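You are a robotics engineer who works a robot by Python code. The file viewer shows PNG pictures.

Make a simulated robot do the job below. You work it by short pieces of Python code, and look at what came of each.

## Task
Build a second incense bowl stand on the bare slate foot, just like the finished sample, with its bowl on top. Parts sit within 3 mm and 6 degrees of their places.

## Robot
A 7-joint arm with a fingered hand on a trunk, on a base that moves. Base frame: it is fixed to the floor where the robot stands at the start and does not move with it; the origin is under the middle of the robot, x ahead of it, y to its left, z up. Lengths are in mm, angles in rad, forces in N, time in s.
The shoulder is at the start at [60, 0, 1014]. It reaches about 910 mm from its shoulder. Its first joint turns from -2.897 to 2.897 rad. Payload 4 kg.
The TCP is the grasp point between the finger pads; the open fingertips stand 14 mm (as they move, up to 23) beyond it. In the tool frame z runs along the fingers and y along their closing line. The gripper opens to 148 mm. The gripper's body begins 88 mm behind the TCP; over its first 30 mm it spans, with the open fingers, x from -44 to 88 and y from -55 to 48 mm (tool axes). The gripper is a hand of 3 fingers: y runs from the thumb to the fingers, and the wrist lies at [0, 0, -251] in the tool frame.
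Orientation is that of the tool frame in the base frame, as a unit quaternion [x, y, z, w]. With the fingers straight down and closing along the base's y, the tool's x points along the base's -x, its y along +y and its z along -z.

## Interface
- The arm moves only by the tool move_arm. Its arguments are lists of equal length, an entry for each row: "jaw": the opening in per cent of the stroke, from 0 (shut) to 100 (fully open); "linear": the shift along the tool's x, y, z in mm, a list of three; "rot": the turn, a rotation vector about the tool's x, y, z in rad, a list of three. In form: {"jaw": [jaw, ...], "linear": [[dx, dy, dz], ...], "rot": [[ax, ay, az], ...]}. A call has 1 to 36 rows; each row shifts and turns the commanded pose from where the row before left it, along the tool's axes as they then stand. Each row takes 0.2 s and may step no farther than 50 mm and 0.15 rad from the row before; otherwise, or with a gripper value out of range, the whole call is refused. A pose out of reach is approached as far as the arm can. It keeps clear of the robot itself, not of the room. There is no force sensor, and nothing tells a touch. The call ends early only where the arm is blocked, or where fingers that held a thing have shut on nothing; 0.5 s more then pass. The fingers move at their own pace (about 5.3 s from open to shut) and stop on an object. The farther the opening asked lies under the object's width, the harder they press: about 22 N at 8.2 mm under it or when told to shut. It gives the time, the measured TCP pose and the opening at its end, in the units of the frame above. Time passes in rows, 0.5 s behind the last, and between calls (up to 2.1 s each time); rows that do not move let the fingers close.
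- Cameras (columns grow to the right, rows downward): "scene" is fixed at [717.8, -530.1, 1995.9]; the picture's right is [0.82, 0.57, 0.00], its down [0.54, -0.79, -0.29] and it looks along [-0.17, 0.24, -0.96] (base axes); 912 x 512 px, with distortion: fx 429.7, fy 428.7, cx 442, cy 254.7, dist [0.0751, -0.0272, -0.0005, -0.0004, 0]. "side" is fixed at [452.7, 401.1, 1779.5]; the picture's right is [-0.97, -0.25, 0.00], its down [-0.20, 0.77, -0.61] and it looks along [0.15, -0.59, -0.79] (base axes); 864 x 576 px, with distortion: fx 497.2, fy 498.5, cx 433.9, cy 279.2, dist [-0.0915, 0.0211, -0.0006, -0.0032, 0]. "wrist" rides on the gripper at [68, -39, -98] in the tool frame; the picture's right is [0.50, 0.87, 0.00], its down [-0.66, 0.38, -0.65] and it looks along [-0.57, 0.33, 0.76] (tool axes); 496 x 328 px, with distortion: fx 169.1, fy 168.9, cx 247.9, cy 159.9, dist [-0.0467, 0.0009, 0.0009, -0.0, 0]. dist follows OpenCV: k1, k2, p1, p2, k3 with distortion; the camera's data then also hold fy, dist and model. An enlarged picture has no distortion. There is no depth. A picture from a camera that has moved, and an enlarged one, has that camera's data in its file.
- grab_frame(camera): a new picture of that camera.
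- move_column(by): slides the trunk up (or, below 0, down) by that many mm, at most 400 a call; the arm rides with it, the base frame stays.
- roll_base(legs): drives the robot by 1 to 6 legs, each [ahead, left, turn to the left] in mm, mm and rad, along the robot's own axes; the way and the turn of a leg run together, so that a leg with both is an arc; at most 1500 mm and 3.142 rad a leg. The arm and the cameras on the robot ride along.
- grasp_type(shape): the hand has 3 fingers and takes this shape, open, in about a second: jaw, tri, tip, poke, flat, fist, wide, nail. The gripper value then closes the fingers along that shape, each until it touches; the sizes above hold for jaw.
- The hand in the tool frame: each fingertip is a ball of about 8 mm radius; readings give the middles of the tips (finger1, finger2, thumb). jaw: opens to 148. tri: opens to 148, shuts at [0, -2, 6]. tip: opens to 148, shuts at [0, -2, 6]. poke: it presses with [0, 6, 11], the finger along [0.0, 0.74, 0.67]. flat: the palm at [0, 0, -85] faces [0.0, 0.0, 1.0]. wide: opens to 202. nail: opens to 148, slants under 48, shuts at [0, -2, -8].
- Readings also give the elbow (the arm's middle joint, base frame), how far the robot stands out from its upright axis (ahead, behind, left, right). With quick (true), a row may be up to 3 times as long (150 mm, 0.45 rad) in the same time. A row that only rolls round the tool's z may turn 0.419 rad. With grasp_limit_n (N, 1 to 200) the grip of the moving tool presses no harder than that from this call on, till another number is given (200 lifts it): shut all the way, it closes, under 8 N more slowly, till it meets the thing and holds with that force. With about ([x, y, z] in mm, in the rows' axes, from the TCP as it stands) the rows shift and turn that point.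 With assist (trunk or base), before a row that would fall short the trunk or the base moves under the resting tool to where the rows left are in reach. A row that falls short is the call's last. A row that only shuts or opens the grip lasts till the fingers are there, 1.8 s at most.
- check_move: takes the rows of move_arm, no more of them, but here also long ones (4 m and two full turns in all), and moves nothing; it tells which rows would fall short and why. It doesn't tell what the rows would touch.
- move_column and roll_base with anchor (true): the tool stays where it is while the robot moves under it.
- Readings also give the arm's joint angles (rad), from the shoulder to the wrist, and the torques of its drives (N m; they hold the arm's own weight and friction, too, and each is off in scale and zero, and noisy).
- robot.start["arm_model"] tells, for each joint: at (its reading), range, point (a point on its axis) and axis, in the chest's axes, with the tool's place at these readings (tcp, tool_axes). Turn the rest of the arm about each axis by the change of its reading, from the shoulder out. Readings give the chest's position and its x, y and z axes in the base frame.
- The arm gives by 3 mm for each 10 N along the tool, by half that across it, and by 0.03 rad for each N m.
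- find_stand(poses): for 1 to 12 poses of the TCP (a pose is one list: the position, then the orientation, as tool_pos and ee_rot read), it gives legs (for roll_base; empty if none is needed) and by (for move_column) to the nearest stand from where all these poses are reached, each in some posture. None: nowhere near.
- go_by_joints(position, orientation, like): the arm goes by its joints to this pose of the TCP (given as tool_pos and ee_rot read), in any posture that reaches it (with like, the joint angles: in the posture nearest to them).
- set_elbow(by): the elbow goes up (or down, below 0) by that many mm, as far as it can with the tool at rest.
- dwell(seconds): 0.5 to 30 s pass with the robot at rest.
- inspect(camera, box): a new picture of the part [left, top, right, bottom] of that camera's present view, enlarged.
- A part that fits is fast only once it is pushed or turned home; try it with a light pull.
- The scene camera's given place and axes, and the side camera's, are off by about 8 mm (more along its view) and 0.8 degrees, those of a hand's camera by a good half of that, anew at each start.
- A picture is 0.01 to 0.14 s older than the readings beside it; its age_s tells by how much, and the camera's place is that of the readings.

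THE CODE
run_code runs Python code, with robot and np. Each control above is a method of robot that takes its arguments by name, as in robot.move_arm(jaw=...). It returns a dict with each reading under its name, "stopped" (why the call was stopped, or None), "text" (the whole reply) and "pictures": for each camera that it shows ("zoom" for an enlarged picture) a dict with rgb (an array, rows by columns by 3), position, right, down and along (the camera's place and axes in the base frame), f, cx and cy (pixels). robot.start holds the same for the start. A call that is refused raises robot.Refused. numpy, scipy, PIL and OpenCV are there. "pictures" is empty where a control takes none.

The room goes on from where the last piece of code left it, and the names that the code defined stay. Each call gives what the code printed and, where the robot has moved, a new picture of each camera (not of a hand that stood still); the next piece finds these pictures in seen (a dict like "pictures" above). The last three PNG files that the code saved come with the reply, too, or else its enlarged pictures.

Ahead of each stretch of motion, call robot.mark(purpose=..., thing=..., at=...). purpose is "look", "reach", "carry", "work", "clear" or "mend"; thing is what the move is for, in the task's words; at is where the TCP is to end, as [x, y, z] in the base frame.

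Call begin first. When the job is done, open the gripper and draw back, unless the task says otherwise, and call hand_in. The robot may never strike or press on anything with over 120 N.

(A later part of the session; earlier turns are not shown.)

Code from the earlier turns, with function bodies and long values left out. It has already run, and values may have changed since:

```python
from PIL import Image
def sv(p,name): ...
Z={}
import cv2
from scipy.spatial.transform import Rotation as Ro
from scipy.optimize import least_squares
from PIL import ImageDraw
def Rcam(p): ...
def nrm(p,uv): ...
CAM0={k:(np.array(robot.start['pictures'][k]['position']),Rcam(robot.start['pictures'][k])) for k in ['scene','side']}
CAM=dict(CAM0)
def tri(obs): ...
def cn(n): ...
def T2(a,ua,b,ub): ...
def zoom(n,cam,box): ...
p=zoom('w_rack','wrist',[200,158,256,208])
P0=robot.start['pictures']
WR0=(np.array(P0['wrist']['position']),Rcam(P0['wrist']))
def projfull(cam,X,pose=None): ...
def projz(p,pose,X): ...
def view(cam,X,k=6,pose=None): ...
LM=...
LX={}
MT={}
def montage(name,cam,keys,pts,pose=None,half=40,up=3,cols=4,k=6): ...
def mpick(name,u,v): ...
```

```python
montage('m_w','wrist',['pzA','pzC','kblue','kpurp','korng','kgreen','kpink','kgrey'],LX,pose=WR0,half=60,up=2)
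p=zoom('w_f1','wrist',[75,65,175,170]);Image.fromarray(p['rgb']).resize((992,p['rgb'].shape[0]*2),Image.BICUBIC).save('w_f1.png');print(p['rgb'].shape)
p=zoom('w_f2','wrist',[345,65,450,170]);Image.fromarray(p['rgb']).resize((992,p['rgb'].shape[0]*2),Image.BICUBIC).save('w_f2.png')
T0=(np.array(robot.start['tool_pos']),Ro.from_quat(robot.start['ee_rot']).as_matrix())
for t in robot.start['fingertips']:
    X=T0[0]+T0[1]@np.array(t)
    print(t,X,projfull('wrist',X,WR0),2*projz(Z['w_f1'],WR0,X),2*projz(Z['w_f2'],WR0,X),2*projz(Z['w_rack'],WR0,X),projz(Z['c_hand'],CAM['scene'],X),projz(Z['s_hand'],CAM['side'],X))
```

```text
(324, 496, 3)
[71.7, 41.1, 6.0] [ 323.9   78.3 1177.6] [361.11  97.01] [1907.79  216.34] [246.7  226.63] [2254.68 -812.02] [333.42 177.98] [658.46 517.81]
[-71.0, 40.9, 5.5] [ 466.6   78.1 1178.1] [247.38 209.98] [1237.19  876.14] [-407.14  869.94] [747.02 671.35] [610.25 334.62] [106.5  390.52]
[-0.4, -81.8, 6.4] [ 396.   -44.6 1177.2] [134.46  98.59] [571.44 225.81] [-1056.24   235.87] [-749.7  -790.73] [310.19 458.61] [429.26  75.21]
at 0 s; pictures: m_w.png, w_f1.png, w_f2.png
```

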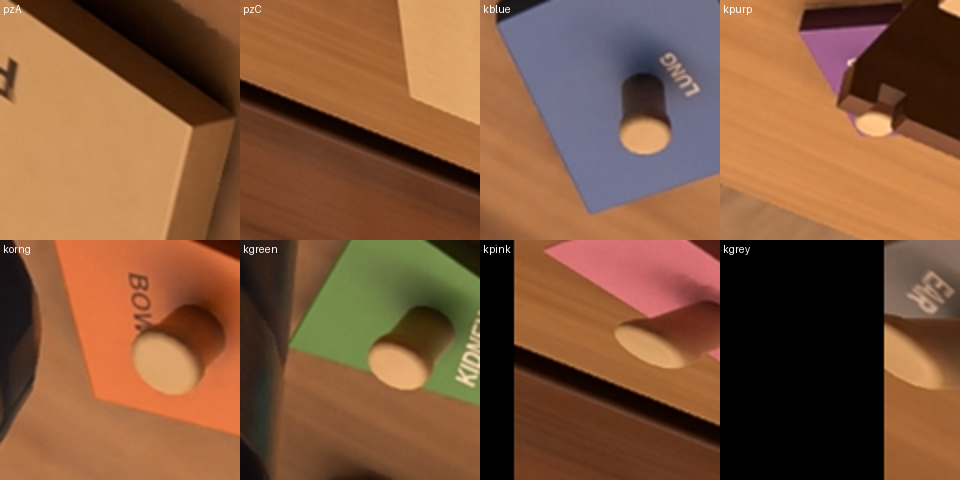

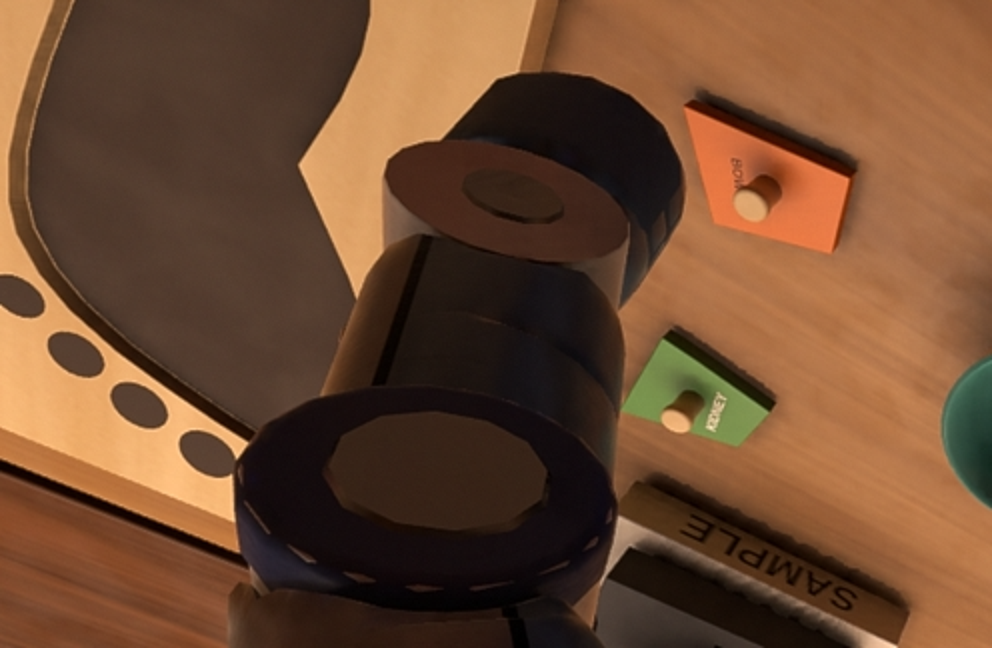

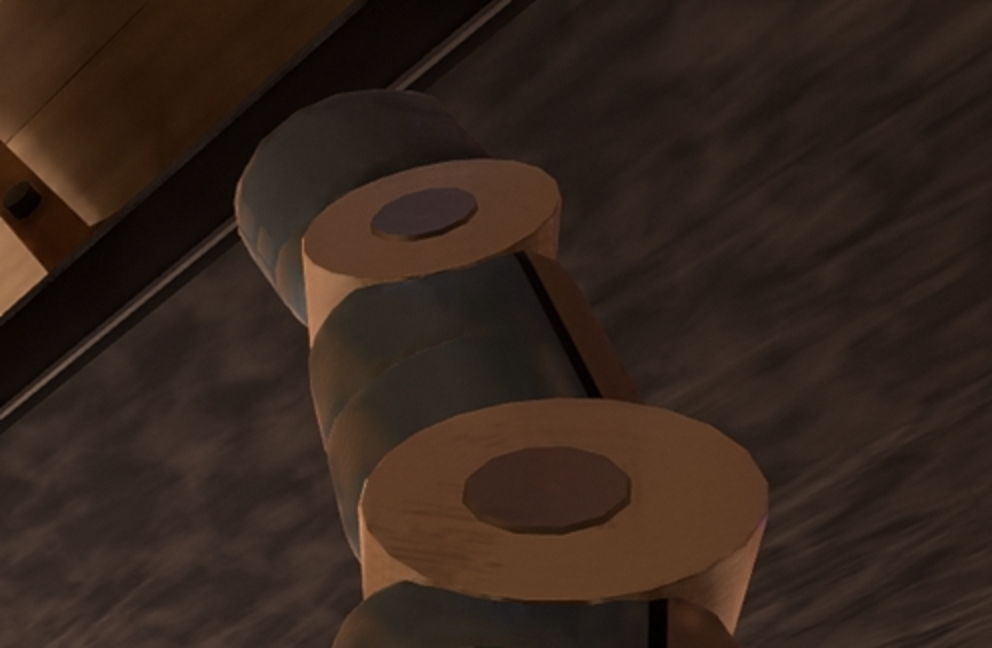

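```python
OBS=[]  # (name, cam, n, sigma(norm), toolpose or None)
def addm(name,cam,picks,sig,T=None):
    for u,v in picks:
        k,n=mpick(name,u,v); OBS.append((k,cam,n,sig,T))
addm('m_c','scene',[(870,110),(140,381),(376,413),(637,360),(851,350),(139,587),(376,596),(621,590),(864,599),(142,843),(403,845),(636,841),(864,849)],0.8/2580)
addm('m_s','side',[(851,150),(136,359),(377,359),(593,408),(833,353),(104,595),(376,586),(607,577),(869,593),(146,825),(373,809),(623,819),(867,809)],0.8/2980)
addm('m_w','wrist',[(192,127),(411,96),(645,136),(877,124),(164,364),(395,369),(649,345)],0.8/1014,T0)
def add(k,zn,uv,sig=1.0,T=None,scale=1):
    cam={'c':'scene','s':'side','w':'wrist'}[zn[0]]
    uv=(np.array(uv,float)+0.5)/scale-0.5
    OBS.append((k,cam,nrm(Z[zn],uv),sig/Z[zn]['f'],T))
for k,s,c in [('ftA',(267,45),(449,497)),('ftB',(739,163),(212,265)),('ftC',(614,488),(447,16)),('ftD',(116,358),(687,238)),
              ('sl1',(470,132),(363,360)),('sl2',(502,140),(346,344)),('sl3',(629,296),(347,172)),('sl4',(621,319),(364,154)),
              ('sl5',(397,390),(529,144)),('sl6',(361,381),(546,160)),('sl7',(239,222),(548,331)),('sl8',(249,200),(532,349))]:
    add(k,'s_foot2',s,1.5);add(k,'c_foot2',c,1.2)
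add('rkA','s_rack2',(653,183),1.5);add('rkA','c_rack2',(231,325),1.5);add('rkA','w_rack',(410,99),1,T0,2)
add('rkB','s_rack2',(415,85),1.5);add('rkB','c_rack2',(436,479),1.5);add('rkB','w_rack',(243,281),1,T0,2)
add('rkC','s_rack2',(460,540),1.5);add('rkC','c_rack2',(430,101),1.5);add('rkC','w_rack',(773,290),1,T0,2)
add('rkD','s_rack2',(211,425),1.5);add('rkD','c_rack2',(632,253),2.5)
# ear top centres
add('eL1','s_rack2',(542,108),1.5);add('eL1','c_rack2',(362,226),1.5);add('eL1','w_rack',(380,393),1,T0,2)
add('eL2','s_rack2',(379,392),1.5);add('eL2','c_rack2',(523,44),1.5);add('eL2','w_rack',(687,536),1,T0,2)
add('eD1','s_rack2',(383,42),1.5);add('eD1','c_rack2',(501,325),2.5);add('eD1','w_rack',(266,505),1.5,T0,2)
add('eD2','s_rack2',(212,317),1.5);add('eD2','c_rack2',(658,143),1.5);add('eD2','w_rack',(566,633),1.5,T0,2)
KNOWN={}
for k,t in zip(['f1_0','f2_0','th_0'],robot.start['fingertips']): KNOWN[k]=(T0[0]+T0[1]@np.array(t),0.7)
add('th_0','c_hand',(298.5,470),2);add('f2_0','c_hand',(599,346),2);add('f1_0','c_hand',(321,190),3)
add('f2_0','s_hand',(124,386),3);add('f1_0','s_hand',(682,516),3)
add('th_0','w_f1',(558,195),8,T0,2);add('f1_0','w_f2',(362,208),8,T0,2);add('f2_0','w_rack',(820,655),5,T0,2)
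LEVEL=[(['pzA','pzB','pzC','pzD'],0.2),(['kblue','kpurp','korng','kgreen','kgrey','kpink','kyel','kred','kteal'],0.3),
       (['ftA','ftB','ftC','ftD']+['sl%d'%i for i in range(1,9)],0.1),(['rkA','rkB','rkC','rkD'],0.2),(['eL1','eL2','eD1','eD2'],0.2)]
WM0=(T0[1].T@(WR0[0]-T0[0]),T0[1].T@WR0[1]); print(WM0)
WM=WM0
def campose(cam,T=None,CAMx=None,WMx=None):
    if cam=='wrist':
        w=WMx or WM; return (T[0]+T[1]@w[0],T[1]@w[1])
    return (CAMx or CAM)[cam]
def BA(verbose=True):
    global CAM,WM,PT
    names=sorted({o[0] for o in OBS}); ix={k:i for i,k in enumerate(names)}
    X0=np.array([KNOWN[k][0] if k in KNOWN else tri([(campose(o[1],o[4]),o[2]) for o in OBS if o[0]==k])[0] for k in names])
    def un(x):
        def ap(P,d): return (P[0]+P[1]@d[:3],P[1]@Ro.from_rotvec(d[3:]/1000).as_matrix())
        return {'scene':ap(CAM0['scene'],x[:6]),'side':ap(CAM0['side'],x[6:12])},ap(WM0,x[12:18]),x[18:].reshape(-1,3)
    def res(x):
        C,W,X=un(x); r=[]
        for k,cam,n,s,T in OBS:
            c,R=campose(cam,T,C,W); y=R.T@(X[ix[k]]-c); r+=list((y[:2]/y[2]-n)/s)
        for k,(P,s) in KNOWN.items():
            if k in ix: r+=list((X[ix[k]]-P)/s)
        for ks,s in LEVEL:
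            z=np.array([X[ix[k],2] for k in ks]); r+=list((z-z.mean())/s)
        pr=np.array([6,6,10,10,10,10.])
        r+=list(x[:6]/pr)+list(x[6:12]/pr)+list(x[12:18]/(pr*0.6))
        return np.array(r)
    sol=least_squares(res,np.r_[np.zeros(18),X0.ravel()],loss='soft_l1',f_scale=2)
    CAM,WM,X=un(sol.x); PT=dict(zip(names,X))
    cov=np.linalg.inv(sol.jac.T@sol.jac); sd=np.sqrt(np.diag(cov))
    print(sol.x[:18].reshape(3,6)); print(sd[:18].reshape(3,6)); r=res(sol.x); print('rms',np.sqrt(np.mean(r**2)))
    for i,o in enumerate(OBS):
        if np.abs(r[2*i:2*i+2]).max()>2: print('  out',o[0],o[1],r[2*i:2*i+2])
    if verbose:
        for k in names: print(k,PT[k],sd[18+3*ix[k]:21+3*ix[k]], (PT[k]-KNOWN[k][0]) if k in KNOWN else '')
BA()
```

```text
(array([ 68.6, -38.8, -97.5]), array([[ 0.5 , -0.66, -0.57],
       [ 0.87,  0.38,  0.33],
       [ 0.  , -0.65,  0.76]]))
[[ -1.39   0.33   4.1    5.95   5.46   2.72]
 [ -0.07   0.51   4.74  -2.53  -5.86   0.18]
 [ -3.92   0.69   6.13 -10.92  -9.47  -7.21]]
[[2.83 2.72 5.02 1.91 1.93 3.73]
 [1.72 1.23 3.57 0.98 2.47 3.1 ]
 [0.74 0.88 0.95 1.69 2.67 2.95]]
rms 0.526581807736035
  out ftD side [-2.36 -0.36]
  out ftD scene [-2.8  -1.25]
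eD1 [786.49 112.51 948.93] [2.15 1.71 1.51] 
eD2 [798.74 202.06 948.93] [2.24 1.91 1.51] 
eL1 [731.51 119.43 948.84] [1.87 1.52 1.51] 
eL2 [743.7  209.38 948.94] [1.99 1.75 1.51] 
f1_0 [ 323.79   78.58 1177.67] [0.6  0.62 0.63] [-0.11  0.28  0.07]
f2_0 [ 466.46   78.23 1177.88] [0.6  0.59 0.62] [-0.14  0.13 -0.22]
ftA [ 553.36 -679.91  879.93] [3.03 3.81 1.78] 
ftB [ 425.86 -664.4   879.92] [2.84 3.71 1.78] 
ftC [ 441.42 -537.38  879.93] [2.38 3.06 1.78] 
ftD [ 569.84 -552.51  879.91] [2.65 3.19 1.78] 
kblue [620.79 202.21 882.2 ] [1.44 1.38 1.78] 
kgreen [ 681.86 -117.93  882.36] [1.77 1.48 1.77] 
kgrey [ 617.19 -481.47  882.44] [2.47 2.86 1.78] 
korng [ 558.7  -107.95  882.3 ] [1.25 1.16 1.76] 
kpink [ 837.56 -507.83  882.12] [3.27 3.28 1.78] 
kpurp [883.54 144.48 882.19] [2.62 2.08 1.78] 
kred [ 648.42 -780.78  882.17] [3.55 4.38 1.8 ] 
kteal [ 422.79 -745.29  882.22] [3.14 4.13 1.78] 
kyel [ 719.8  -662.49  882.34] [3.33 3.84 1.79] 
pzA [ 488.95 -189.05  872.57] [1.25 1.38 1.8 ] 
pzB [ 464.9  -369.54  872.55] [1.8  2.23 1.8 ] 
pzC [ 861.19 -422.17  872.57] [3.15 2.97 1.81] 
pzD [ 885.1  -241.61  872.58] [2.9 2.4 1.8] 
rkA [713.4  107.74 869.96] [1.81 1.46 1.88] 
rkB [801.63  96.36 869.99] [2.23 1.74 1.88] 
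rkC [729.3  225.55 870.01] [1.97 1.77 1.89] 
rkD [817.26 213.45 869.96] [2.38 2.02 1.89] 
sl1 [ 495.71 -659.1   879.92] [2.87 3.69 1.78] 
sl2 [ 486.94 -658.11  879.92] [2.86 3.68 1.78] 
sl3 [ 446.87 -607.19  879.92] [2.64 3.42 1.78] 
sl4 [ 447.83 -598.1   879.92] [2.61 3.37 1.78] 
sl5 [ 498.68 -558.53  879.92] [2.51 3.18 1.78] 
sl6 [ 507.93 -559.59  879.92] [2.53 3.18 1.78] 
sl7 [ 547.93 -610.26  879.91] [2.77 3.45 1.78] 
sl8 [ 546.92 -619.08  879.91] [2.8  3.5  1.78] 
th_0 [ 396.14  -44.92 1177.43] [0.6  0.64 0.66] [ 0.14 -0.32  0.23]
at 0 s; pictures: none, as the robot has not moved
```

```python
ZT={k:T0 for k in Z if k[0]=='w'}
def zpose(zn): return campose({'c':'scene','s':'side','w':'wrist'}[zn[0]],ZT.get(zn))
def onpl(zn,uv,P,N,scale=1):
    C,R=zpose(zn); uv=(np.array(uv,float)+0.5)/scale-0.5; d=R@np.r_[nrm(Z[zn],uv),1]
    return C+d*np.dot(np.array(P)-C,N)/np.dot(d,N)
def onz(zn,uv,z,scale=1): return onpl(zn,uv,[0,0,z],[0,0,1],scale)
def frame(a,b):
    c=(a+b)/2;u=b-a;u[2]=0;u/=np.linalg.norm(u);return c,u,np.array([u[1],-u[0],0])
cL,uL,nL=frame(PT['eL1'],PT['eL2']);cD,uD,nD=frame(PT['eD1'],PT['eD2'])
print(cL,cD,np.degrees(np.arctan2(nL[1],nL[0])),np.degrees(np.arctan2(nD[1],nD[0])),np.dot(cD-cL,nL))
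for uv in [(413,140),(442,272),(381,343),(374,377),(402,391),(409,366),(437,380),(432,405),(653,508),(658,484),(681,495),(683,522),(709,535),(710,498),(672,382),(723,305),(549,311),(575,323),(557,220),(584,232)]:
    X=onpl('w_rack',uv,cL-4*nL,nL,2); print(uv,round(np.dot(X-cL,uL),1),round(X[2],1))
print('thick',np.dot(onz('s_rack2',(393,341),949)-onz('s_rack2',(417,350),949),nL))
for uv in [(322,164),(302,195),(353,220),(338,247),(279,340),(283,420),(214,335),(226,348),(407,119),(453,129)]:
    X=onpl('s_rack2',uv,cD-4*nD,nD); print('D',uv,round(np.dot(X-cD,uD),1),round(X[2],1))
cF=np.mean([PT['sl%d'%i] for i in range(1,9)],0);_,uF,nF=frame((PT['ftA']+PT['ftB'])/2,(PT['ftC']+PT['ftD'])/2);print(cF,uF,np.degrees(np.arctan2(nF[1],nF[0])))
for uv in [(110,431),(600,563)]: print('foot bottom',onpl('s_foot2',uv,PT['ftC'],uF))
print('slot floor',onpl('s_foot2',(472,181),PT['sl1'],uF))
print('rack bottom',onpl('s_rack2',(471,554),PT['rkC'],uL),onpl('w_rack',(416,54),PT['rkA'],nL,2))
zoom('s_ring','side',[490,140,540,175]);zoom('c_ring','scene',[295,398,343,446]);zoom('c_bowl','scene',[492,162,546,212]);
```

```text
[737.6  164.4  948.89] [792.62 157.28 948.93] -7.717397362628098 -7.7928445641116175 55.472934043548776
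(413, 140) -50.6 870.1
(442, 272) -36.3 908.4
(381, 343) -49.2 938.4
(374, 377) -49.4 948.8
(402, 391) -41.7 949.1
(409, 366) -40.9 941.2
(437, 380) -33.0 941.4
(432, 405) -33.3 949.1
(653, 508) 31.6 949.3
(658, 484) 32.7 941.5
(681, 495) 39.9 941.5
(683, 522) 40.9 949.3
(709, 535) 49.1 949.6
(710, 498) 49.0 938.3
(672, 382) 35.4 907.2
(723, 305) 51.3 871.6
(549, 311) -4.2 903.9
(575, 323) 3.9 903.6
(557, 220) -4.8 871.9
(584, 232) 4.0 871.3
thick 7.690835410659709
D (322, 164) -5.6 948.5
D (302, 195) 4.8 949.1
D (353, 220) -4.2 906.3
D (338, 247) 4.6 905.5
D (279, 340) 35.9 907.7
D (283, 420) 49.8 872.6
D (214, 335) 49.5 950.4
D (226, 348) 49.2 938.3
D (407, 119) -37.1 910.8
D (453, 129) -49.8 873.7
[ 497.35 -608.74  879.92] [0.12 0.99 0.  ] -7.1782229620482365
foot bottom [ 568.64 -553.4   853.85]
foot bottom [ 440.88 -537.31  854.13]
slot floor [ 492.83 -658.73  864.14]
rack bottom [729.32 225.55 854.8 ] [713.34 107.31 853.5 ]
at 0 s; pictures: s_ring.png, c_ring.png, c_bowl.png
```

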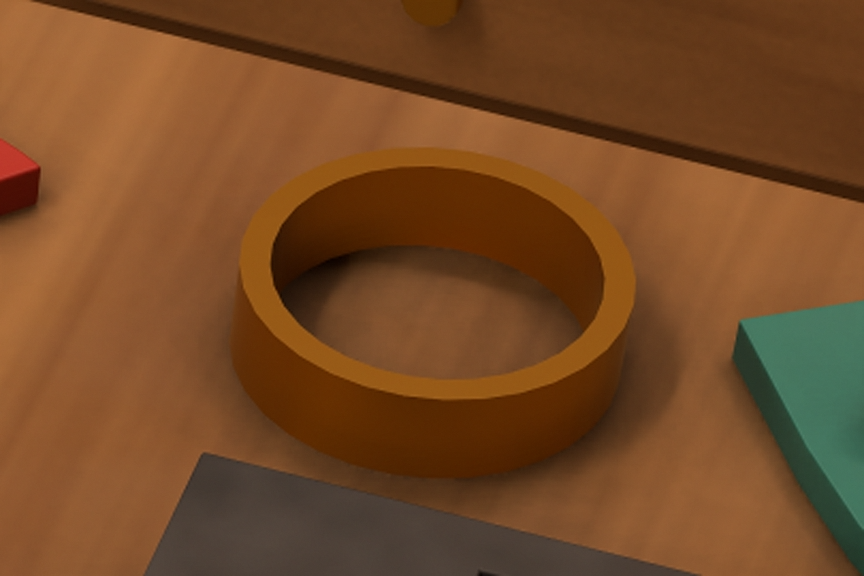

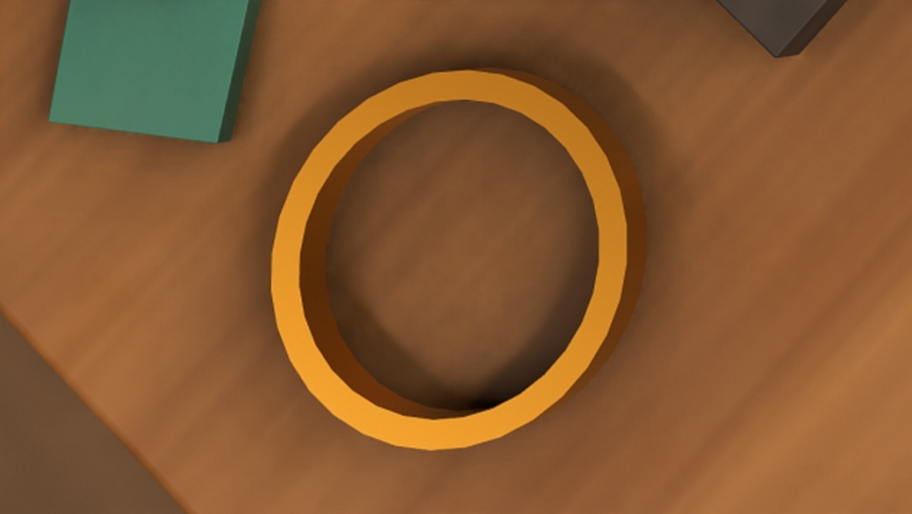

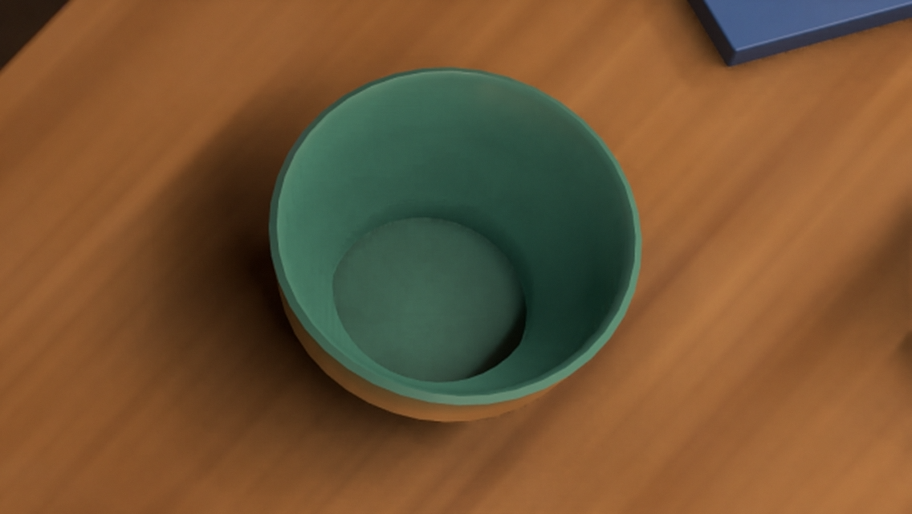

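```python
def fitcirc(obs,x0,fixz=None,fixr=None):
    def res(x):
        z=fixz if fixz is not None else x[2]; r=fixr if fixr is not None else x[3]
        return [np.linalg.norm(onz(zn,uv,z,sc)[:2]-x[:2])-r for zn,sc,pts in obs for uv in pts]
    s=least_squares(res,x0); return s.x,round(float(np.std(s.fun)),2)
print('ring out',fitcirc([('c_ring',1,[(271,272),(465,70),(627,245),(432,450)]),('s_ring',1,[(240,255),(420,147),(636,288),(452,399)])],[510,-760,874,40]))
print('ring in',fitcirc([('c_ring',1,[(300,270),(463,100),(599,245),(435,419)]),('s_ring',1,[(271,258),(425,166),(605,285),(450,380)])],[510,-760,874,35]))
print('ring bot',fitcirc([('s_ring',1,[(445,478),(232,345),(627,365)])],[510,-760,874,35],fixz=854))
print('bowl rim',fitcirc([('c_bowl',1,[(269,228),(450,67),(642,243),(460,405)]),('s_bowl',1,[(194,310),(390,127),(579,305),(385,492)]),('w0',1,[(150,95),(264,108),(212,148)])],[600,50,900,50]))
print('bowl floor',fitcirc([('c_bowl',1,[(333,295),(425,217),(526,305),(435,382)]),('s_bowl',1,[(290,372),(395,277),(495,362),(388,457)])],[600,50,860,30]))
print('sample rim',fitcirc([('c_sample',1,[(437,175),(538,77),(661,192),(560,289)]),('s_sample',1,[(246,163),(380,59),(471,135),(340,240)])],[830,-50,1000,50]))
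print('sample floor',fitcirc([('c_sample',1,[(464,200),(512,155),(573,212),(523,262)]),('s_sample',1,[(320,208),(388,154),(436,188)])],[830,-50,1000,30]))
for s,c in [((588,238),(281,271)),((462,445),(437,91)),((632,256),(226,289)),((484,505),(417,74))]: print(T2('s_sample',s,'c_sample',c))
print('ear',T2('s_sample',(468,240),'c_sample',(430,152)))
p=zoom('w_bowl','wrist',[192,110,242,155]);ZT['w_bowl']=T0;Image.fromarray(p['rgb']).resize((992,p['rgb'].shape[0]*2),Image.BICUBIC).save('w_bowl.png')
zoom('s_sample2','side',[262,258,345,350]);zoom('c_sample2','scene',[555,224,625,288]);
```

```text
ring out (array([ 518.02, -756.13,  872.28,   39.66]), 0.09)
ring in (array([ 518.04, -756.13,  872.12,   33.44]), 0.11)
ring bot (array([ 517.28, -754.66,  874.  ,   39.97]), 0.0)
bowl rim (array([589.76,  41.27, 901.75,  50.67]), 0.5)
bowl floor (array([589.87,  41.19, 861.75,  26.48]), 1.02)
sample rim (array([ 844.05,  -69.96, 1037.36,   50.82]), 0.37)
sample floor (array([844.18, -69.88, 996.03,  26.39]), 0.55)
(array([ 772.33, -127.1 ,  907.87]), [0.5244942340946138, 0.5244942340945318])
(array([789.26,   2.35, 909.5 ]), [0.25073366014380444, 0.2507336601439063])
(array([ 755.87, -140.4 ,  877.89]), [1.301012519603228, 1.3010125196033677])
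(array([777.13,  17.91, 882.46]), [0.6450465214796355, 0.6450465214797907])
ear (array([797.49, -64.34, 986.47]), [0.760216976111956, 0.7602169761122145])
at 0 s; pictures: w_bowl.png, s_sample2.png, c_sample2.png
```

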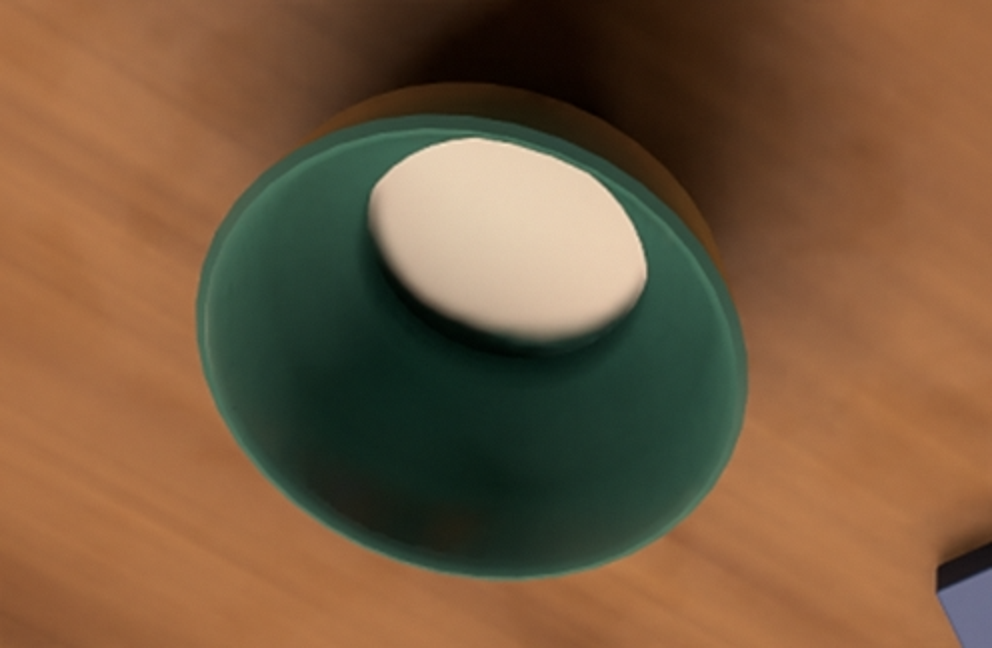

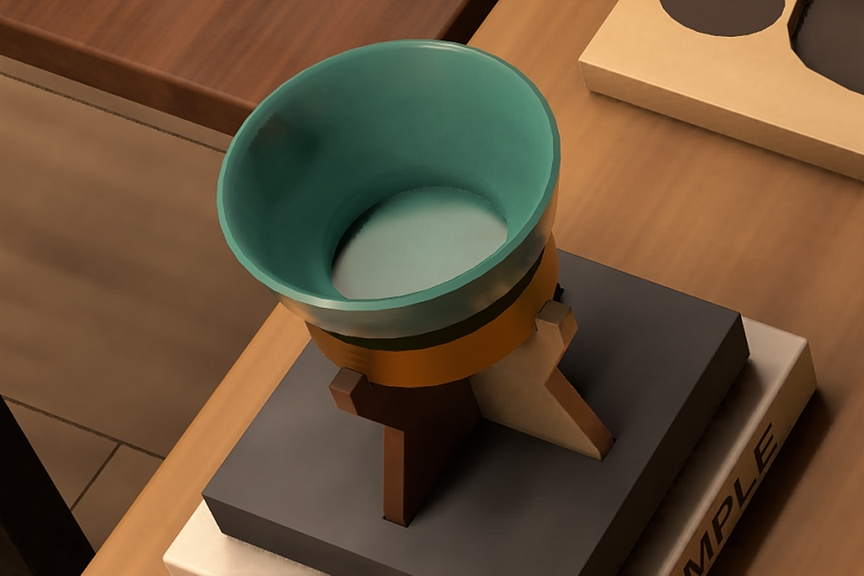

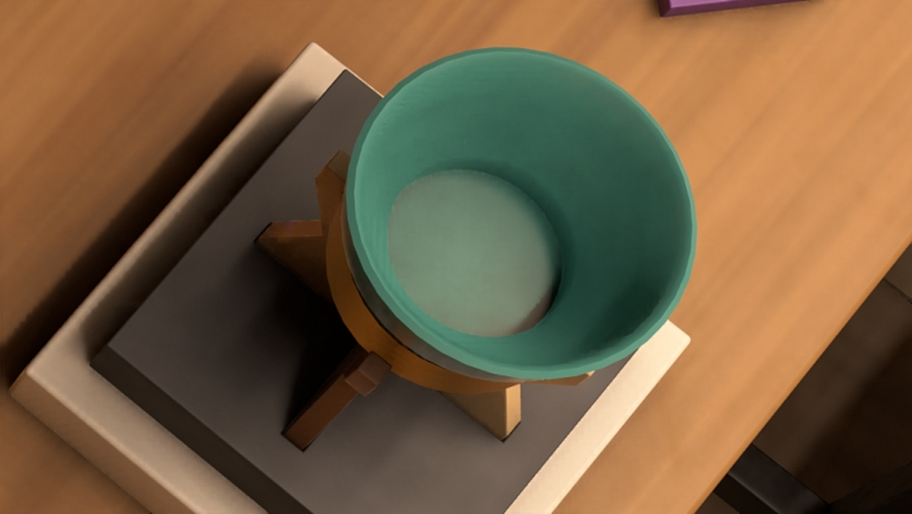

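```python
print('button',tri([(CAM['scene'],nrm(P0['scene'],(404,175))),(CAM['side'],nrm(P0['side'],(597,566)))]))
Z['c0']=P0['scene'];Z['s0']=P0['side']
print('platform',fitcirc([('c0',1,[(424,115),(405,72),(375,156),(412,142)]),('s0',1,[(591,470),(620,417),(670,402),(610,530)])],[60,0,850,150]))
def Rdown(yaw):  # yaw about base z applied to the start orientation
    return Ro.from_euler('z',yaw).as_matrix()@np.diag([-1.,1,-1])
def pose(P,yaw): return [float(v) for v in P]+[float(v) for v in Ro.from_matrix(Rdown(yaw)).as_quat()]
a=np.radians(-7.75);b=np.radians(-7)
A=[pose([796,157,943],a),pose([796,157,1000],a),pose([501,-609,953],b),pose([497,-609,1050],b+np.pi/2),pose([590,41,895],a)]
print(robot.find_stand(poses=A)['text'])
print(robot.find_stand(poses=A+[pose([518,-756,870],b)])['text'])
zoom('c_base','scene',[250,30,540,290]);zoom('s_base','side',[400,380,760,576]);
```

```text
button (array([ 73.76, 122.78, 275.62]), [0.37716619949357194, 0.37716619949348035])
platform (array([ 61.98,  47.77, 818.73, 169.44]), 3.41)
legs: [[450.0, -150.0, 0.0]]
by: -100.0
legs: [[450.0, -225.0, 0.0], [0.0, 0.0, 0.262]]
by: -100.0
at 0 s; pictures: scene, wrist, side, c_base.png, s_base.png
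```

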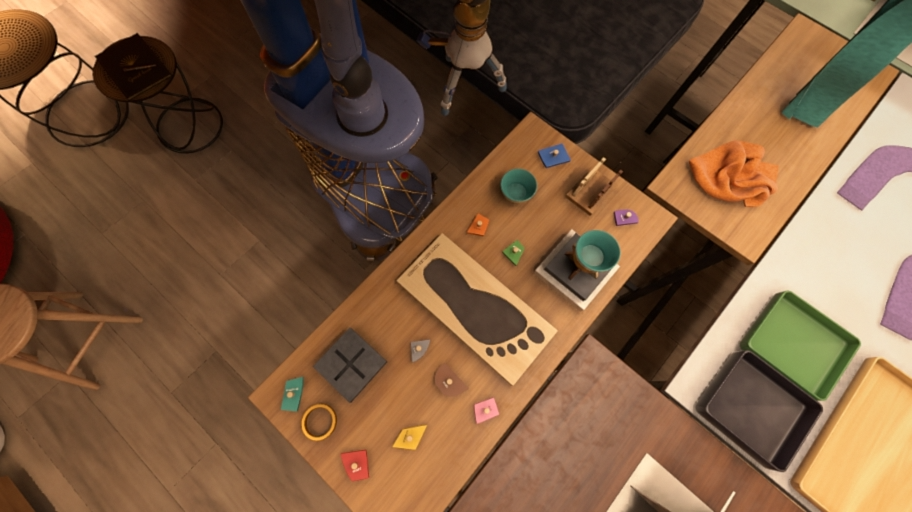

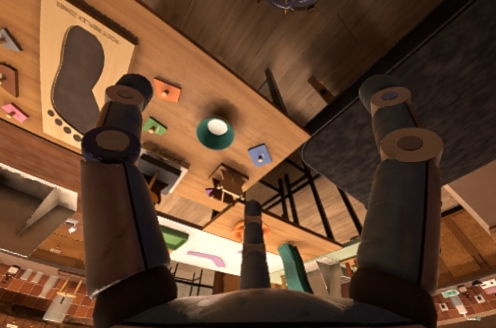

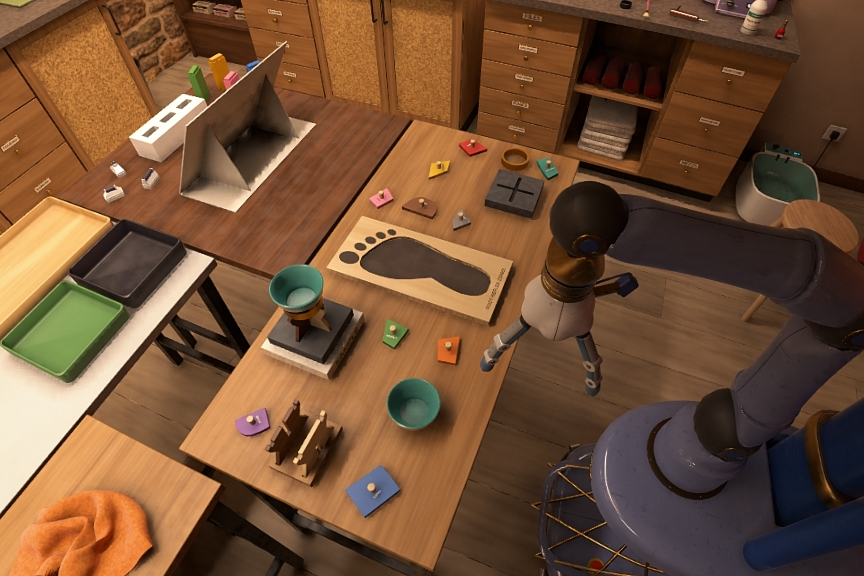

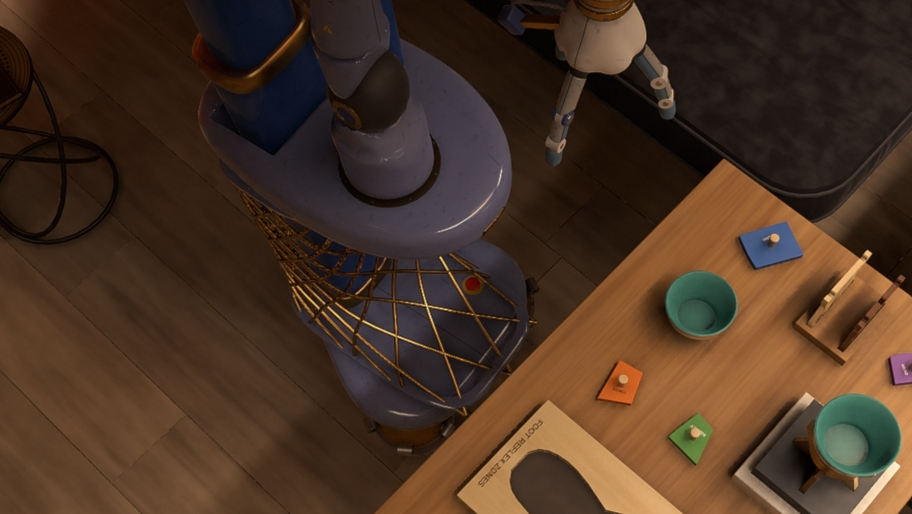

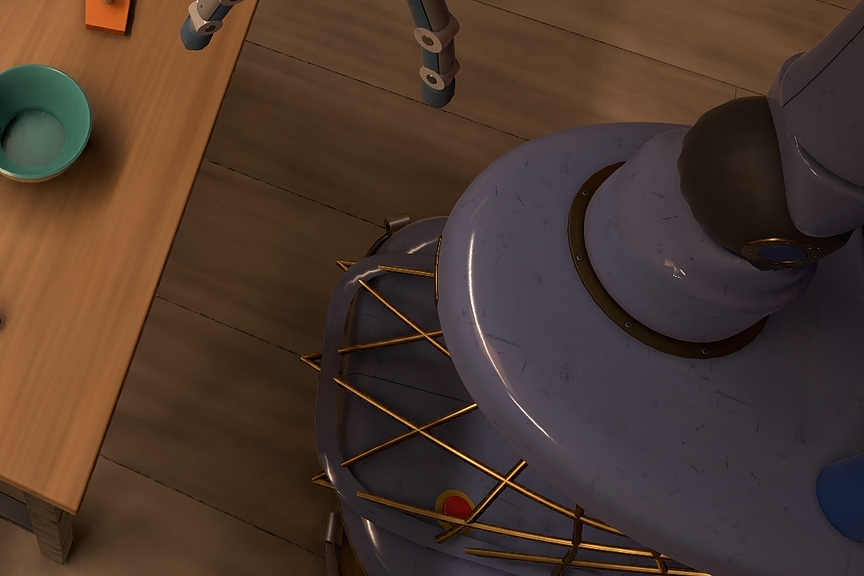

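```python
for z in (780,810,840): print('plat front',z,onz('s_base',(434,270),z),onz('s_base',(450,205),z),onz('c_base',(490,232),z))
for s,c in [((301,357),(511,372)),((313,480),(536,322)),((337,262),(465,415)),((330,527),(533,285)),((396,222),(447,428))]: print(T2('s_base',s,'c_base',c))
tNL=onz('c0',(531,112),853);tNR=onz('c0',(249,399),853);print(tNL,tNR,np.degrees(np.arctan2(tNL[0]-tNR[0],tNL[1]-tNR[1])))
print('mat',[onz('c0',uv,0) for uv in [(370,0),(500,90),(575,142)]])
AM=robot.start['arm_model']
def fk(q):
    R=np.eye(3);t=np.zeros(3);pts=[]
    for i in range(7):
        p=np.array(AM['point'][i]);ax=np.array(AM['axis'][i]);pts.append(R@p+t)
        Ri=Ro.from_rotvec(ax/np.linalg.norm(ax)*(q[i]-AM['at'][i])).as_matrix()
        t=t+R@(p-Ri@p);R=R@Ri
    return R@np.array(AM['tcp'])+t,R@np.array(AM['tool_axes']).T,pts
def ik(P,R,base,zc,q0=None):
    B=Ro.from_euler('z',base[2]).as_matrix();o=np.array([base[0],base[1],zc])
    Pl=B.T@(np.array(P)-o);Rl=B.T@R;q0=np.array(AM['at'] if q0 is None else q0)
    def res(q):
        p,r,_=fk(q);return np.r_[p-Pl,300*Ro.from_matrix(r@Rl.T).as_rotvec(),q[2]*1.0]
    rg=np.array(AM['range']);s=least_squares(res,q0,bounds=(rg[:,0],rg[:,1]));return s.x,round(float(np.linalg.norm(s.fun[:6])),1)
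for base in [(170,-90,-0.125),(170,-170,-0.125)]:
    print(base)
    for P,y in [([796,157,943],a+np.pi/2),([796,157,943],a-np.pi/2),([796,157,990],a+np.pi/2),([501,-609,953],b+np.pi/2),([501,-609,953],b-np.pi/2),([497,-609,1050],b),([497,-609,1050],b-np.pi),([518,-756,870],b),([590,41,895],a)]:
        print(P,round(y,2),*ik(P,Rdown(y),base,1130))
```

```text
plat front 780 [230.67  36.74 780.  ] [220.3  -24.98 780.  ] [233.48  20.81 780.  ]
plat front 810 [237.39  47.65 810.  ] [227.33 -12.21 810.  ] [245.42   7.17 810.  ]
plat front 840 [244.1   58.56 840.  ] [234.35   0.56 840.  ] [257.37  -6.47 840.  ]
(array([269.05,   1.35, 271.26]), [3.097826324781477, 3.0978263247814977])
(array([239.33, 132.19, 259.5 ]), [0.7688195467514565, 0.7688195467514037])
(array([ 239.27, -131.06,  258.77]), [0.5813109644746207, 0.581310964474608])
(array([211.7 , 180.5 , 316.73]), [10.84764261222445, 10.847642612224524])
(array([ 203.03, -185.41,  288.76]), [29.134421193314548, 29.134421193314722])
[486.06 296.28 853.  ] [ 340.07 -812.99  853.  ] 7.497806268775835
mat [array([-839.82, 1020.9 ,    0.  ]), array([102.73, 938.65,   0.  ]), array([597.73, 888.  ,   0.  ])]
(170, -90, -0.125)
[796, 157, 943] 1.44 [-0.55  1.02  0.    0.92 -0.    1.21 -2.58] 0.0
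[796, 157, 943] -1.71 [-0.55  1.02 -0.    0.92 -0.    1.21  0.56] 0.0
[796, 157, 990] 1.44 [-0.55  0.98  0.    0.86 -0.    1.31 -2.58] 0.0
[501, -609, 953] 1.45 [ 1.66  1.43  1.6   1.61 -1.57  1.57 -3.  ] 88.8
[501, -609, 953] -1.69 [ 0.96  0.85 -0.    1.22 -0.    1.08 -0.96] 0.0
[497, -609, 1050] -0.12 [ 0.96  0.75 -0.    1.09 -0.    1.3  -2.54] 0.0
[497, -609, 1050] -3.26 [ 0.96  0.75 -0.    1.09 -0.    1.3   0.6 ] 0.0
[518, -756, 870] -0.12 [ 1.05  1.48  0.11  0.22 -0.12  1.35 -2.59] 42.1
[590, 41, 895] -0.14 [-0.49  0.5   0.    2.12 -0.    0.52 -1.07] 0.0
(170, -170, -0.125)
[796, 157, 943] 1.44 [-0.66  1.27  0.    0.41 -0.    1.46 -2.47] 0.0
[796, 157, 943] -1.71 [-0.66  1.27  0.    0.41 -0.    1.46  0.67] 0.0
[796, 157, 990] 1.44 [-0.66  1.3   0.02  0.22 -0.01  1.62 -2.47] 2.4
[501, -609, 953] 1.45 [ 1.67  1.54  1.74  1.73 -1.57  1.74 -3.  ] 40.7
[501, -609, 953] -1.69 [ 0.88  0.65 -0.    1.59 -0.    0.9  -0.89] 0.0
[497, -609, 1050] -0.12 [ 0.89  0.52 -0.    1.49 -0.    1.14 -2.46] 0.0
[497, -609, 1050] -3.26 [ 0.89  0.52 -0.    1.49 -0.    1.14  0.68] 0.0
[518, -756, 870] -0.12 [ 0.98  1.25 -0.    0.68 -0.    1.21 -2.56] 0.0
[590, 41, 895] -0.14 [-0.67  0.57  0.    1.99 -0.    0.59 -0.89] 0.0
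at 0 s; pictures: none, as the robot has not moved
```

```python
from scipy.spatial.transform import Slerp
LAST=robot.start
def TP(r=None):
    r=r or LAST; return (np.array(r['tool_pos'],float),Ro.from_quat(r['ee_rot']).as_matrix())
def rep(r):
    global LAST; LAST=r; P,R=TP(r)
    e=Ro.from_matrix(R@np.diag([-1.,1,-1])).as_euler('zyx',degrees=True)
    print('t',r['clock'],'stop',r['stopped'],'pos',P,'yaw,ry,rx',e,'w',r['gripper_width'],'tips',r['fingertips'])
    print('   q',r['joint angles'],'tq',r['joint torques'],'base',r['robot x, y, heading'],'chest',r['chest position'])
    return r
gD=cD+4*nD; gD[2]=943
robot.mark(purpose='reach',thing='dark board',at=[float(v) for v in gD])
rep(robot.roll_base(legs=[[156,-70,0]]))
rep(robot.move_column(by=125,anchor=True))
print(LAST['text'])
```

```text
t 1.9 stop None pos [ 550.9  -34.8 1182.9] yaw,ry,rx [ 0.11  0.   -0.  ] w 147.7 tips [[71.7, 41.1, 6.0], [-71.0, 40.9, 5.5], [-0.4, -81.8, 6.4]]
   q [-0.061, -0.038, 0.047, 1.466, 0.002, 1.714, -1.461] tq [-0.05, -6.24, 1.33, -6.92, -0.04, 0.06, -0.03] base [153.7, -69.6, -0.0] chest [154.3, -72.7, 1013.3]
t 4.3 stop None pos [ 551.6  -32.2 1182. ] yaw,ry,rx [ 0.11  0.   -0.  ] w 147.7 tips [[71.7, 41.1, 6.0], [-71.0, 40.9, 5.5], [-0.4, -81.8, 6.4]]
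   q [-0.045, -0.061, 0.063, 1.88, 0.003, 1.325, -1.463] tq [-0.07, -6.69, 1.28, -7.29, -0.09, 0.1, 0.0] base [153.3, -69.4, -0.0] chest [154.8, -72.1, 1137.8]
clock: 4.3
tool_pos: [551.6, -32.2, 1182.0]
ee_rot: [-0.001, 1.0, 0.0, 0.0]
gripper_width: 147.7
shape: jaw
fingertips: [[71.7, 41.1, 6.0], [-71.0, 40.9, 5.5], [-0.4, -81.8, 6.4]]
joint angles: [-0.045, -0.061, 0.063, 1.88, 0.003, 1.325, -1.463]
joint torques: [-0.07, -6.69, 1.28, -7.29, -0.09, 0.1, 0.0]
elbow: [227.8, -68.7, 1476.0]
trunk travel left (down, up): [-574.0, 16.0]
robot x, y, heading: [153.3, -69.4, -0.0]
stands out: [479.0, 319.0, 322.0, 322.0]
chest position: [154.8, -72.1, 1137.8]
chest axes: [[1.0, 0.0014, -0.0001], [-0.0014, 1.0, -0.0001], [0.0001, 0.0001, 1.0]]
at 4 s; pictures: scene, wrist, side
```

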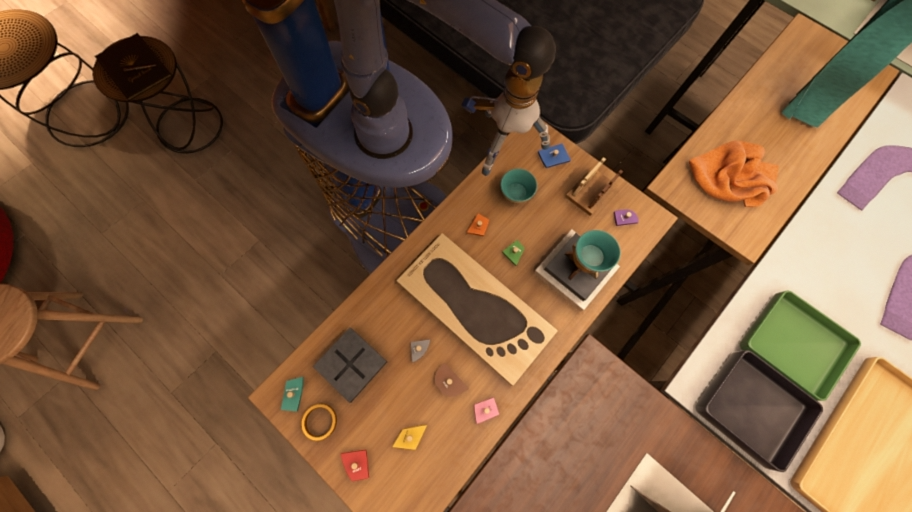

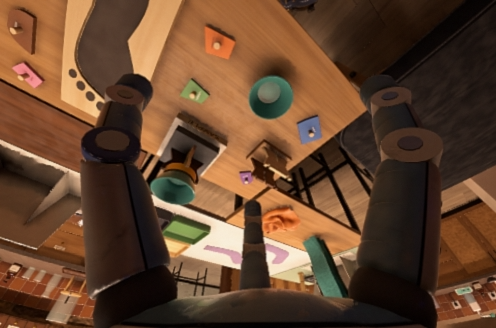

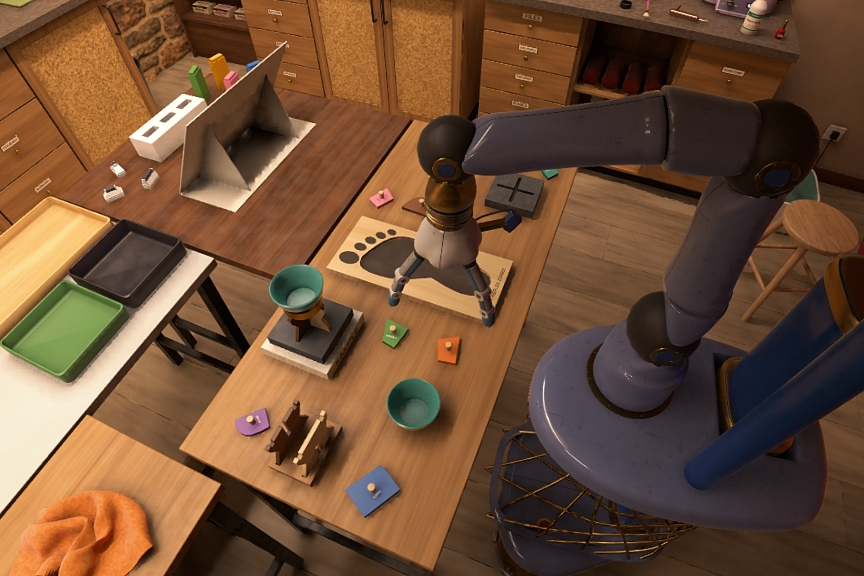

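```python
T1=TP()
def tipsW(r=None):
    r=r or LAST; P,R=TP(r); return [P+R@np.array(t) for t in r['fingertips']]
def mont2(name,items,half=40,up=3,cols=4,k=6,gain=1.0):
    # items: (key,cam,X)
    T=TP();S=2*half*up; rows=(len(items)+cols-1)//cols
    M=Image.new('RGB',(cols*S,rows*S)); info=[]
    for i,(kk,cam,X) in enumerate(items):
        ps=campose(cam,T); p=view(cam,X,k,ps); uv=projz(p,ps,X)
        x0,y0=int(round(uv[0]))-half,int(round(uv[1]))-half
        rgb=(255*(p['rgb']/255.)**(1/gain)).astype(np.uint8)
        im=Image.fromarray(rgb).crop((x0,y0,x0+2*half,y0+2*half)).resize((S,S),Image.BICUBIC)
        d=ImageDraw.Draw(im);d.text((3,3),kk+' '+cam,fill=(255,255,255))
        c=(uv-[x0,y0]+0.5)*up-0.5; d.ellipse([c[0]-1.5,c[1]-1.5,c[0]+1.5,c[1]+1.5],fill=(0,255,0))
        M.paste(im,((i%cols)*S,(i//cols)*S)); info.append(((kk,cam,T),p,x0,y0))
    M.save(name+'.png'); MT[name]=(info,S,up,cols)
def addm2(name,picks,sig=0.8):
    info,S,up,cols=MT[name]
    for u,v in picks:
        (k,cam,T),n=mpick(name,u,v); f=info[int(v//S)*cols+int(u//S)][1]['f']; OBS.append((k,cam,n,sig/f,T))
tw=tipsW()
for k,X in zip(['f1_1','f2_1','th_1'],tw): KNOWN[k]=(X,0.7)
mont2('m1',[('th_1','scene',tw[2]),('f2_1','scene',tw[1]),('f1_1','side',tw[0]),('f2_1','side',tw[1])]+[(k,'wrist',PT[k]) for k in ['kblue','kpurp','korng','kgreen','kpink','pzC','rkA','rkB','eL1','eL2','eD1','rkC']],gain=1.3)
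```

```text
at 4 s; pictures: m1.png
```

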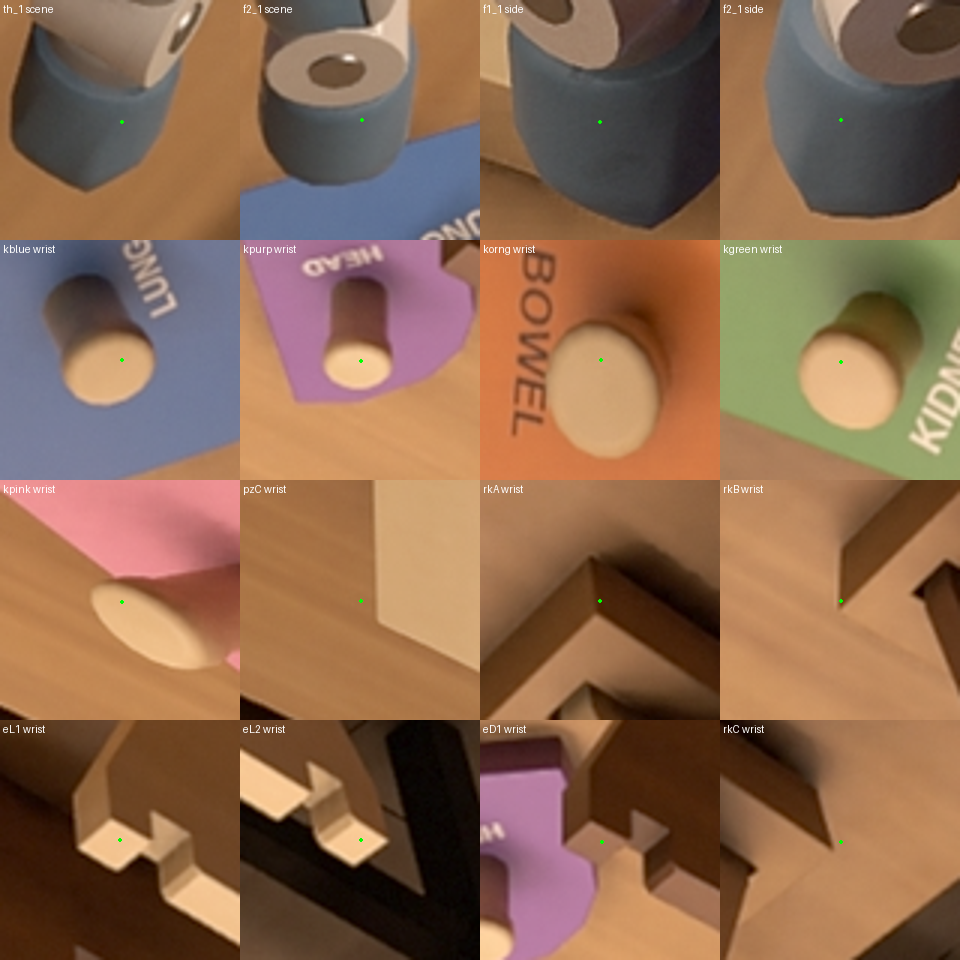

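```python
addm2('m1',[(87,118),(334,111),(617,120),(870,116)],2.5)
addm2('m1',[(108,372),(357,367),(603,392),(848,384),(146,624),(378,622),(597,613),(838,609),(112,846),(353,842),(597,843),(834,850)],0.8)
# poses by id; tips tied to their pose
POSES={id(T0):(T0,0),id(T1):(T1,1)}
TIP={}
for k,t in zip(['f1_0','f2_0','th_0'],robot.start['fingertips']): TIP[k]=(T0,np.array(t))
for k,t in zip(['f1_1','f2_1','th_1'],LAST['fingertips']): TIP[k]=(T1,np.array(t))
OBS=[(k,c,n,s,(T1 if (T is not None and T is not T0) else T)) for k,c,n,s,T in OBS]
STAND=1
def key(T): return tuple(np.round(T[0],1))
POSES={key(T0):0,key(T1):1}
def BA(show=()):
    global CAM,WM,PT,DP
    names=sorted({o[0] for o in OBS}); ix={k:i for i,k in enumerate(names)}
    for o in OBS:
        if o[4] is not None and key(o[4]) not in POSES: POSES[key(o[4])]=STAND
    pk=list(POSES); pi={k:i for i,k in enumerate(pk)}; st=sorted(set(POSES.values())-{STAND}); n0=18+3*len(st); n1=n0+6*len(pk)
    X0=np.array([TIP[k][0][0]+TIP[k][0][1]@TIP[k][1] if k in TIP else PT[k] if k in PT else tri([(campose(o[1],o[4]),o[2]) for o in OBS if o[0]==k])[0] for k in names])
    def ap(P,d): return (P[0]+P[1]@d[:3],P[1]@cv2.Rodrigues(d[3:]/1000)[0])
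    def un(x): return {'scene':ap(CAM0['scene'],x[:6]),'side':ap(CAM0['side'],x[6:12])},ap(WM0,x[12:18]),x[n1:].reshape(-1,3)
    keys=[key(o[4]) if o[1]=='wrist' else None for o in OBS]; TT={key(o[4]):o[4] for o in OBS if o[4] is not None}
    for k in TIP: TT[key(TIP[k][0])]=TIP[k][0]
    def res(x):
        C,W,X=un(x); r=[]; TC={}; WC={}
        for kk,T in TT.items():
            d=x[n0+6*pi[kk]:n0+6*pi[kk]+6]; P,R=T[0]+d[:3],cv2.Rodrigues(d[3:]/1000)[0]@T[1]
            if POSES[kk]!=STAND:
                j=18+3*st.index(POSES[kk]); Q=cv2.Rodrigues(np.array([0,0,x[j+2]/1000]))[0]; P,R=Q@P+[x[j],x[j+1],0],Q@R
            TC[kk]=(P,R); WC[kk]=campose('wrist',(P,R),C,W)
        for (k,cam,n,s,T),kk in zip(OBS,keys):
            c,R=WC[kk] if cam=='wrist' else C[cam]; y=R.T@(X[ix[k]]-c); r+=list((y[:2]/y[2]-n)/s)
        for k,(T,t) in TIP.items():
            if k in ix: P,R=TC[key(T)]; r+=list((X[ix[k]]-P-R@t)/0.5)
        for ks,s in LEVEL:
            z=np.array([X[ix[k],2] for k in ks]); r+=list((z-z.mean())/s)
        pr=np.array([6,6,10,10,10,10.])
        r+=list(x[:6]/pr)+list(x[6:12]/pr)+list(x[12:18]/(pr*0.6))+list(x[18:n0]/4)+list((x[n0:n1].reshape(-1,6)/[.5,.5,.5,1.2,1.2,1.2]).ravel())
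        return np.array(r)
    sol=least_squares(res,np.r_[np.zeros(n1),X0.ravel()],loss='soft_l1',f_scale=2,max_nfev=30)
    CAM,WM,X=un(sol.x); PT=dict(zip(names,X))
    sd=np.sqrt(np.diag(np.linalg.inv(sol.jac.T@sol.jac))); r=res(sol.x)
    DP=sol.x[n0:n1].reshape(-1,6)
    print(np.c_[sol.x[:18].reshape(3,6),sd[:18].reshape(3,6)]); print('stand',sol.x[18:n0],sd[18:n0]); print(DP); print('rms',np.sqrt(np.mean(r**2)))
    for i,o in enumerate(OBS):
        if np.abs(r[2*i:2*i+2]).max()>2: print('  out',o[0],o[1],r[2*i:2*i+2])
    for k in show: print(k,PT[k],sd[n1+3*ix[k]:n1+3+3*ix[k]])
BA(['eD1','eD2','eL1','eL2','ftA','ftC'])
cL,uL,nL=frame(PT['eL1'],PT['eL2']);cD,uD,nD=frame(PT['eD1'],PT['eD2']);print(cD,np.degrees(np.arctan2(nD[1],nD[0])))
```

```text
[[  3.08   1.3    4.16   6.16   4.22   1.63   2.24   2.05   3.78   1.75   1.73   3.24]
 [ -1.78   0.71   4.6   -2.79  -7.04  -0.83   1.69   0.98   2.99   0.96   2.17   2.71]
 [ -4.42   1.06   5.24 -10.17  -7.67  -7.12   0.6    0.77   0.77   1.74   2.37   2.6 ]]
stand [2.72 0.92 0.54] [1.02 1.23 1.62]
[[ 0.04  0.01 -0.58 -0.57 -0.34  0.03]
 [-0.07 -0.02  0.62  0.4  -0.03 -0.06]]
rms 0.5520729657177499
  out ftD side [-2.37 -0.33]
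  out ftD scene [-2.87 -1.22]
eD1 [788.8  113.64 948.29] [1.27 1.2  1.23]
eD2 [801.06 203.48 948.37] [1.42 1.43 1.23]
eL1 [733.99 120.62 948.26] [1.11 1.09 1.23]
eL2 [745.9  210.71 948.35] [1.28 1.33 1.23]
ftA [ 556.82 -678.71  879.67] [2.34 2.77 1.42]
ftC [ 444.67 -536.35  879.67] [1.93 2.27 1.42]
[794.93 158.56 948.33] -7.773737088428204
at 4 s; pictures: none, as the robot has not moved
```

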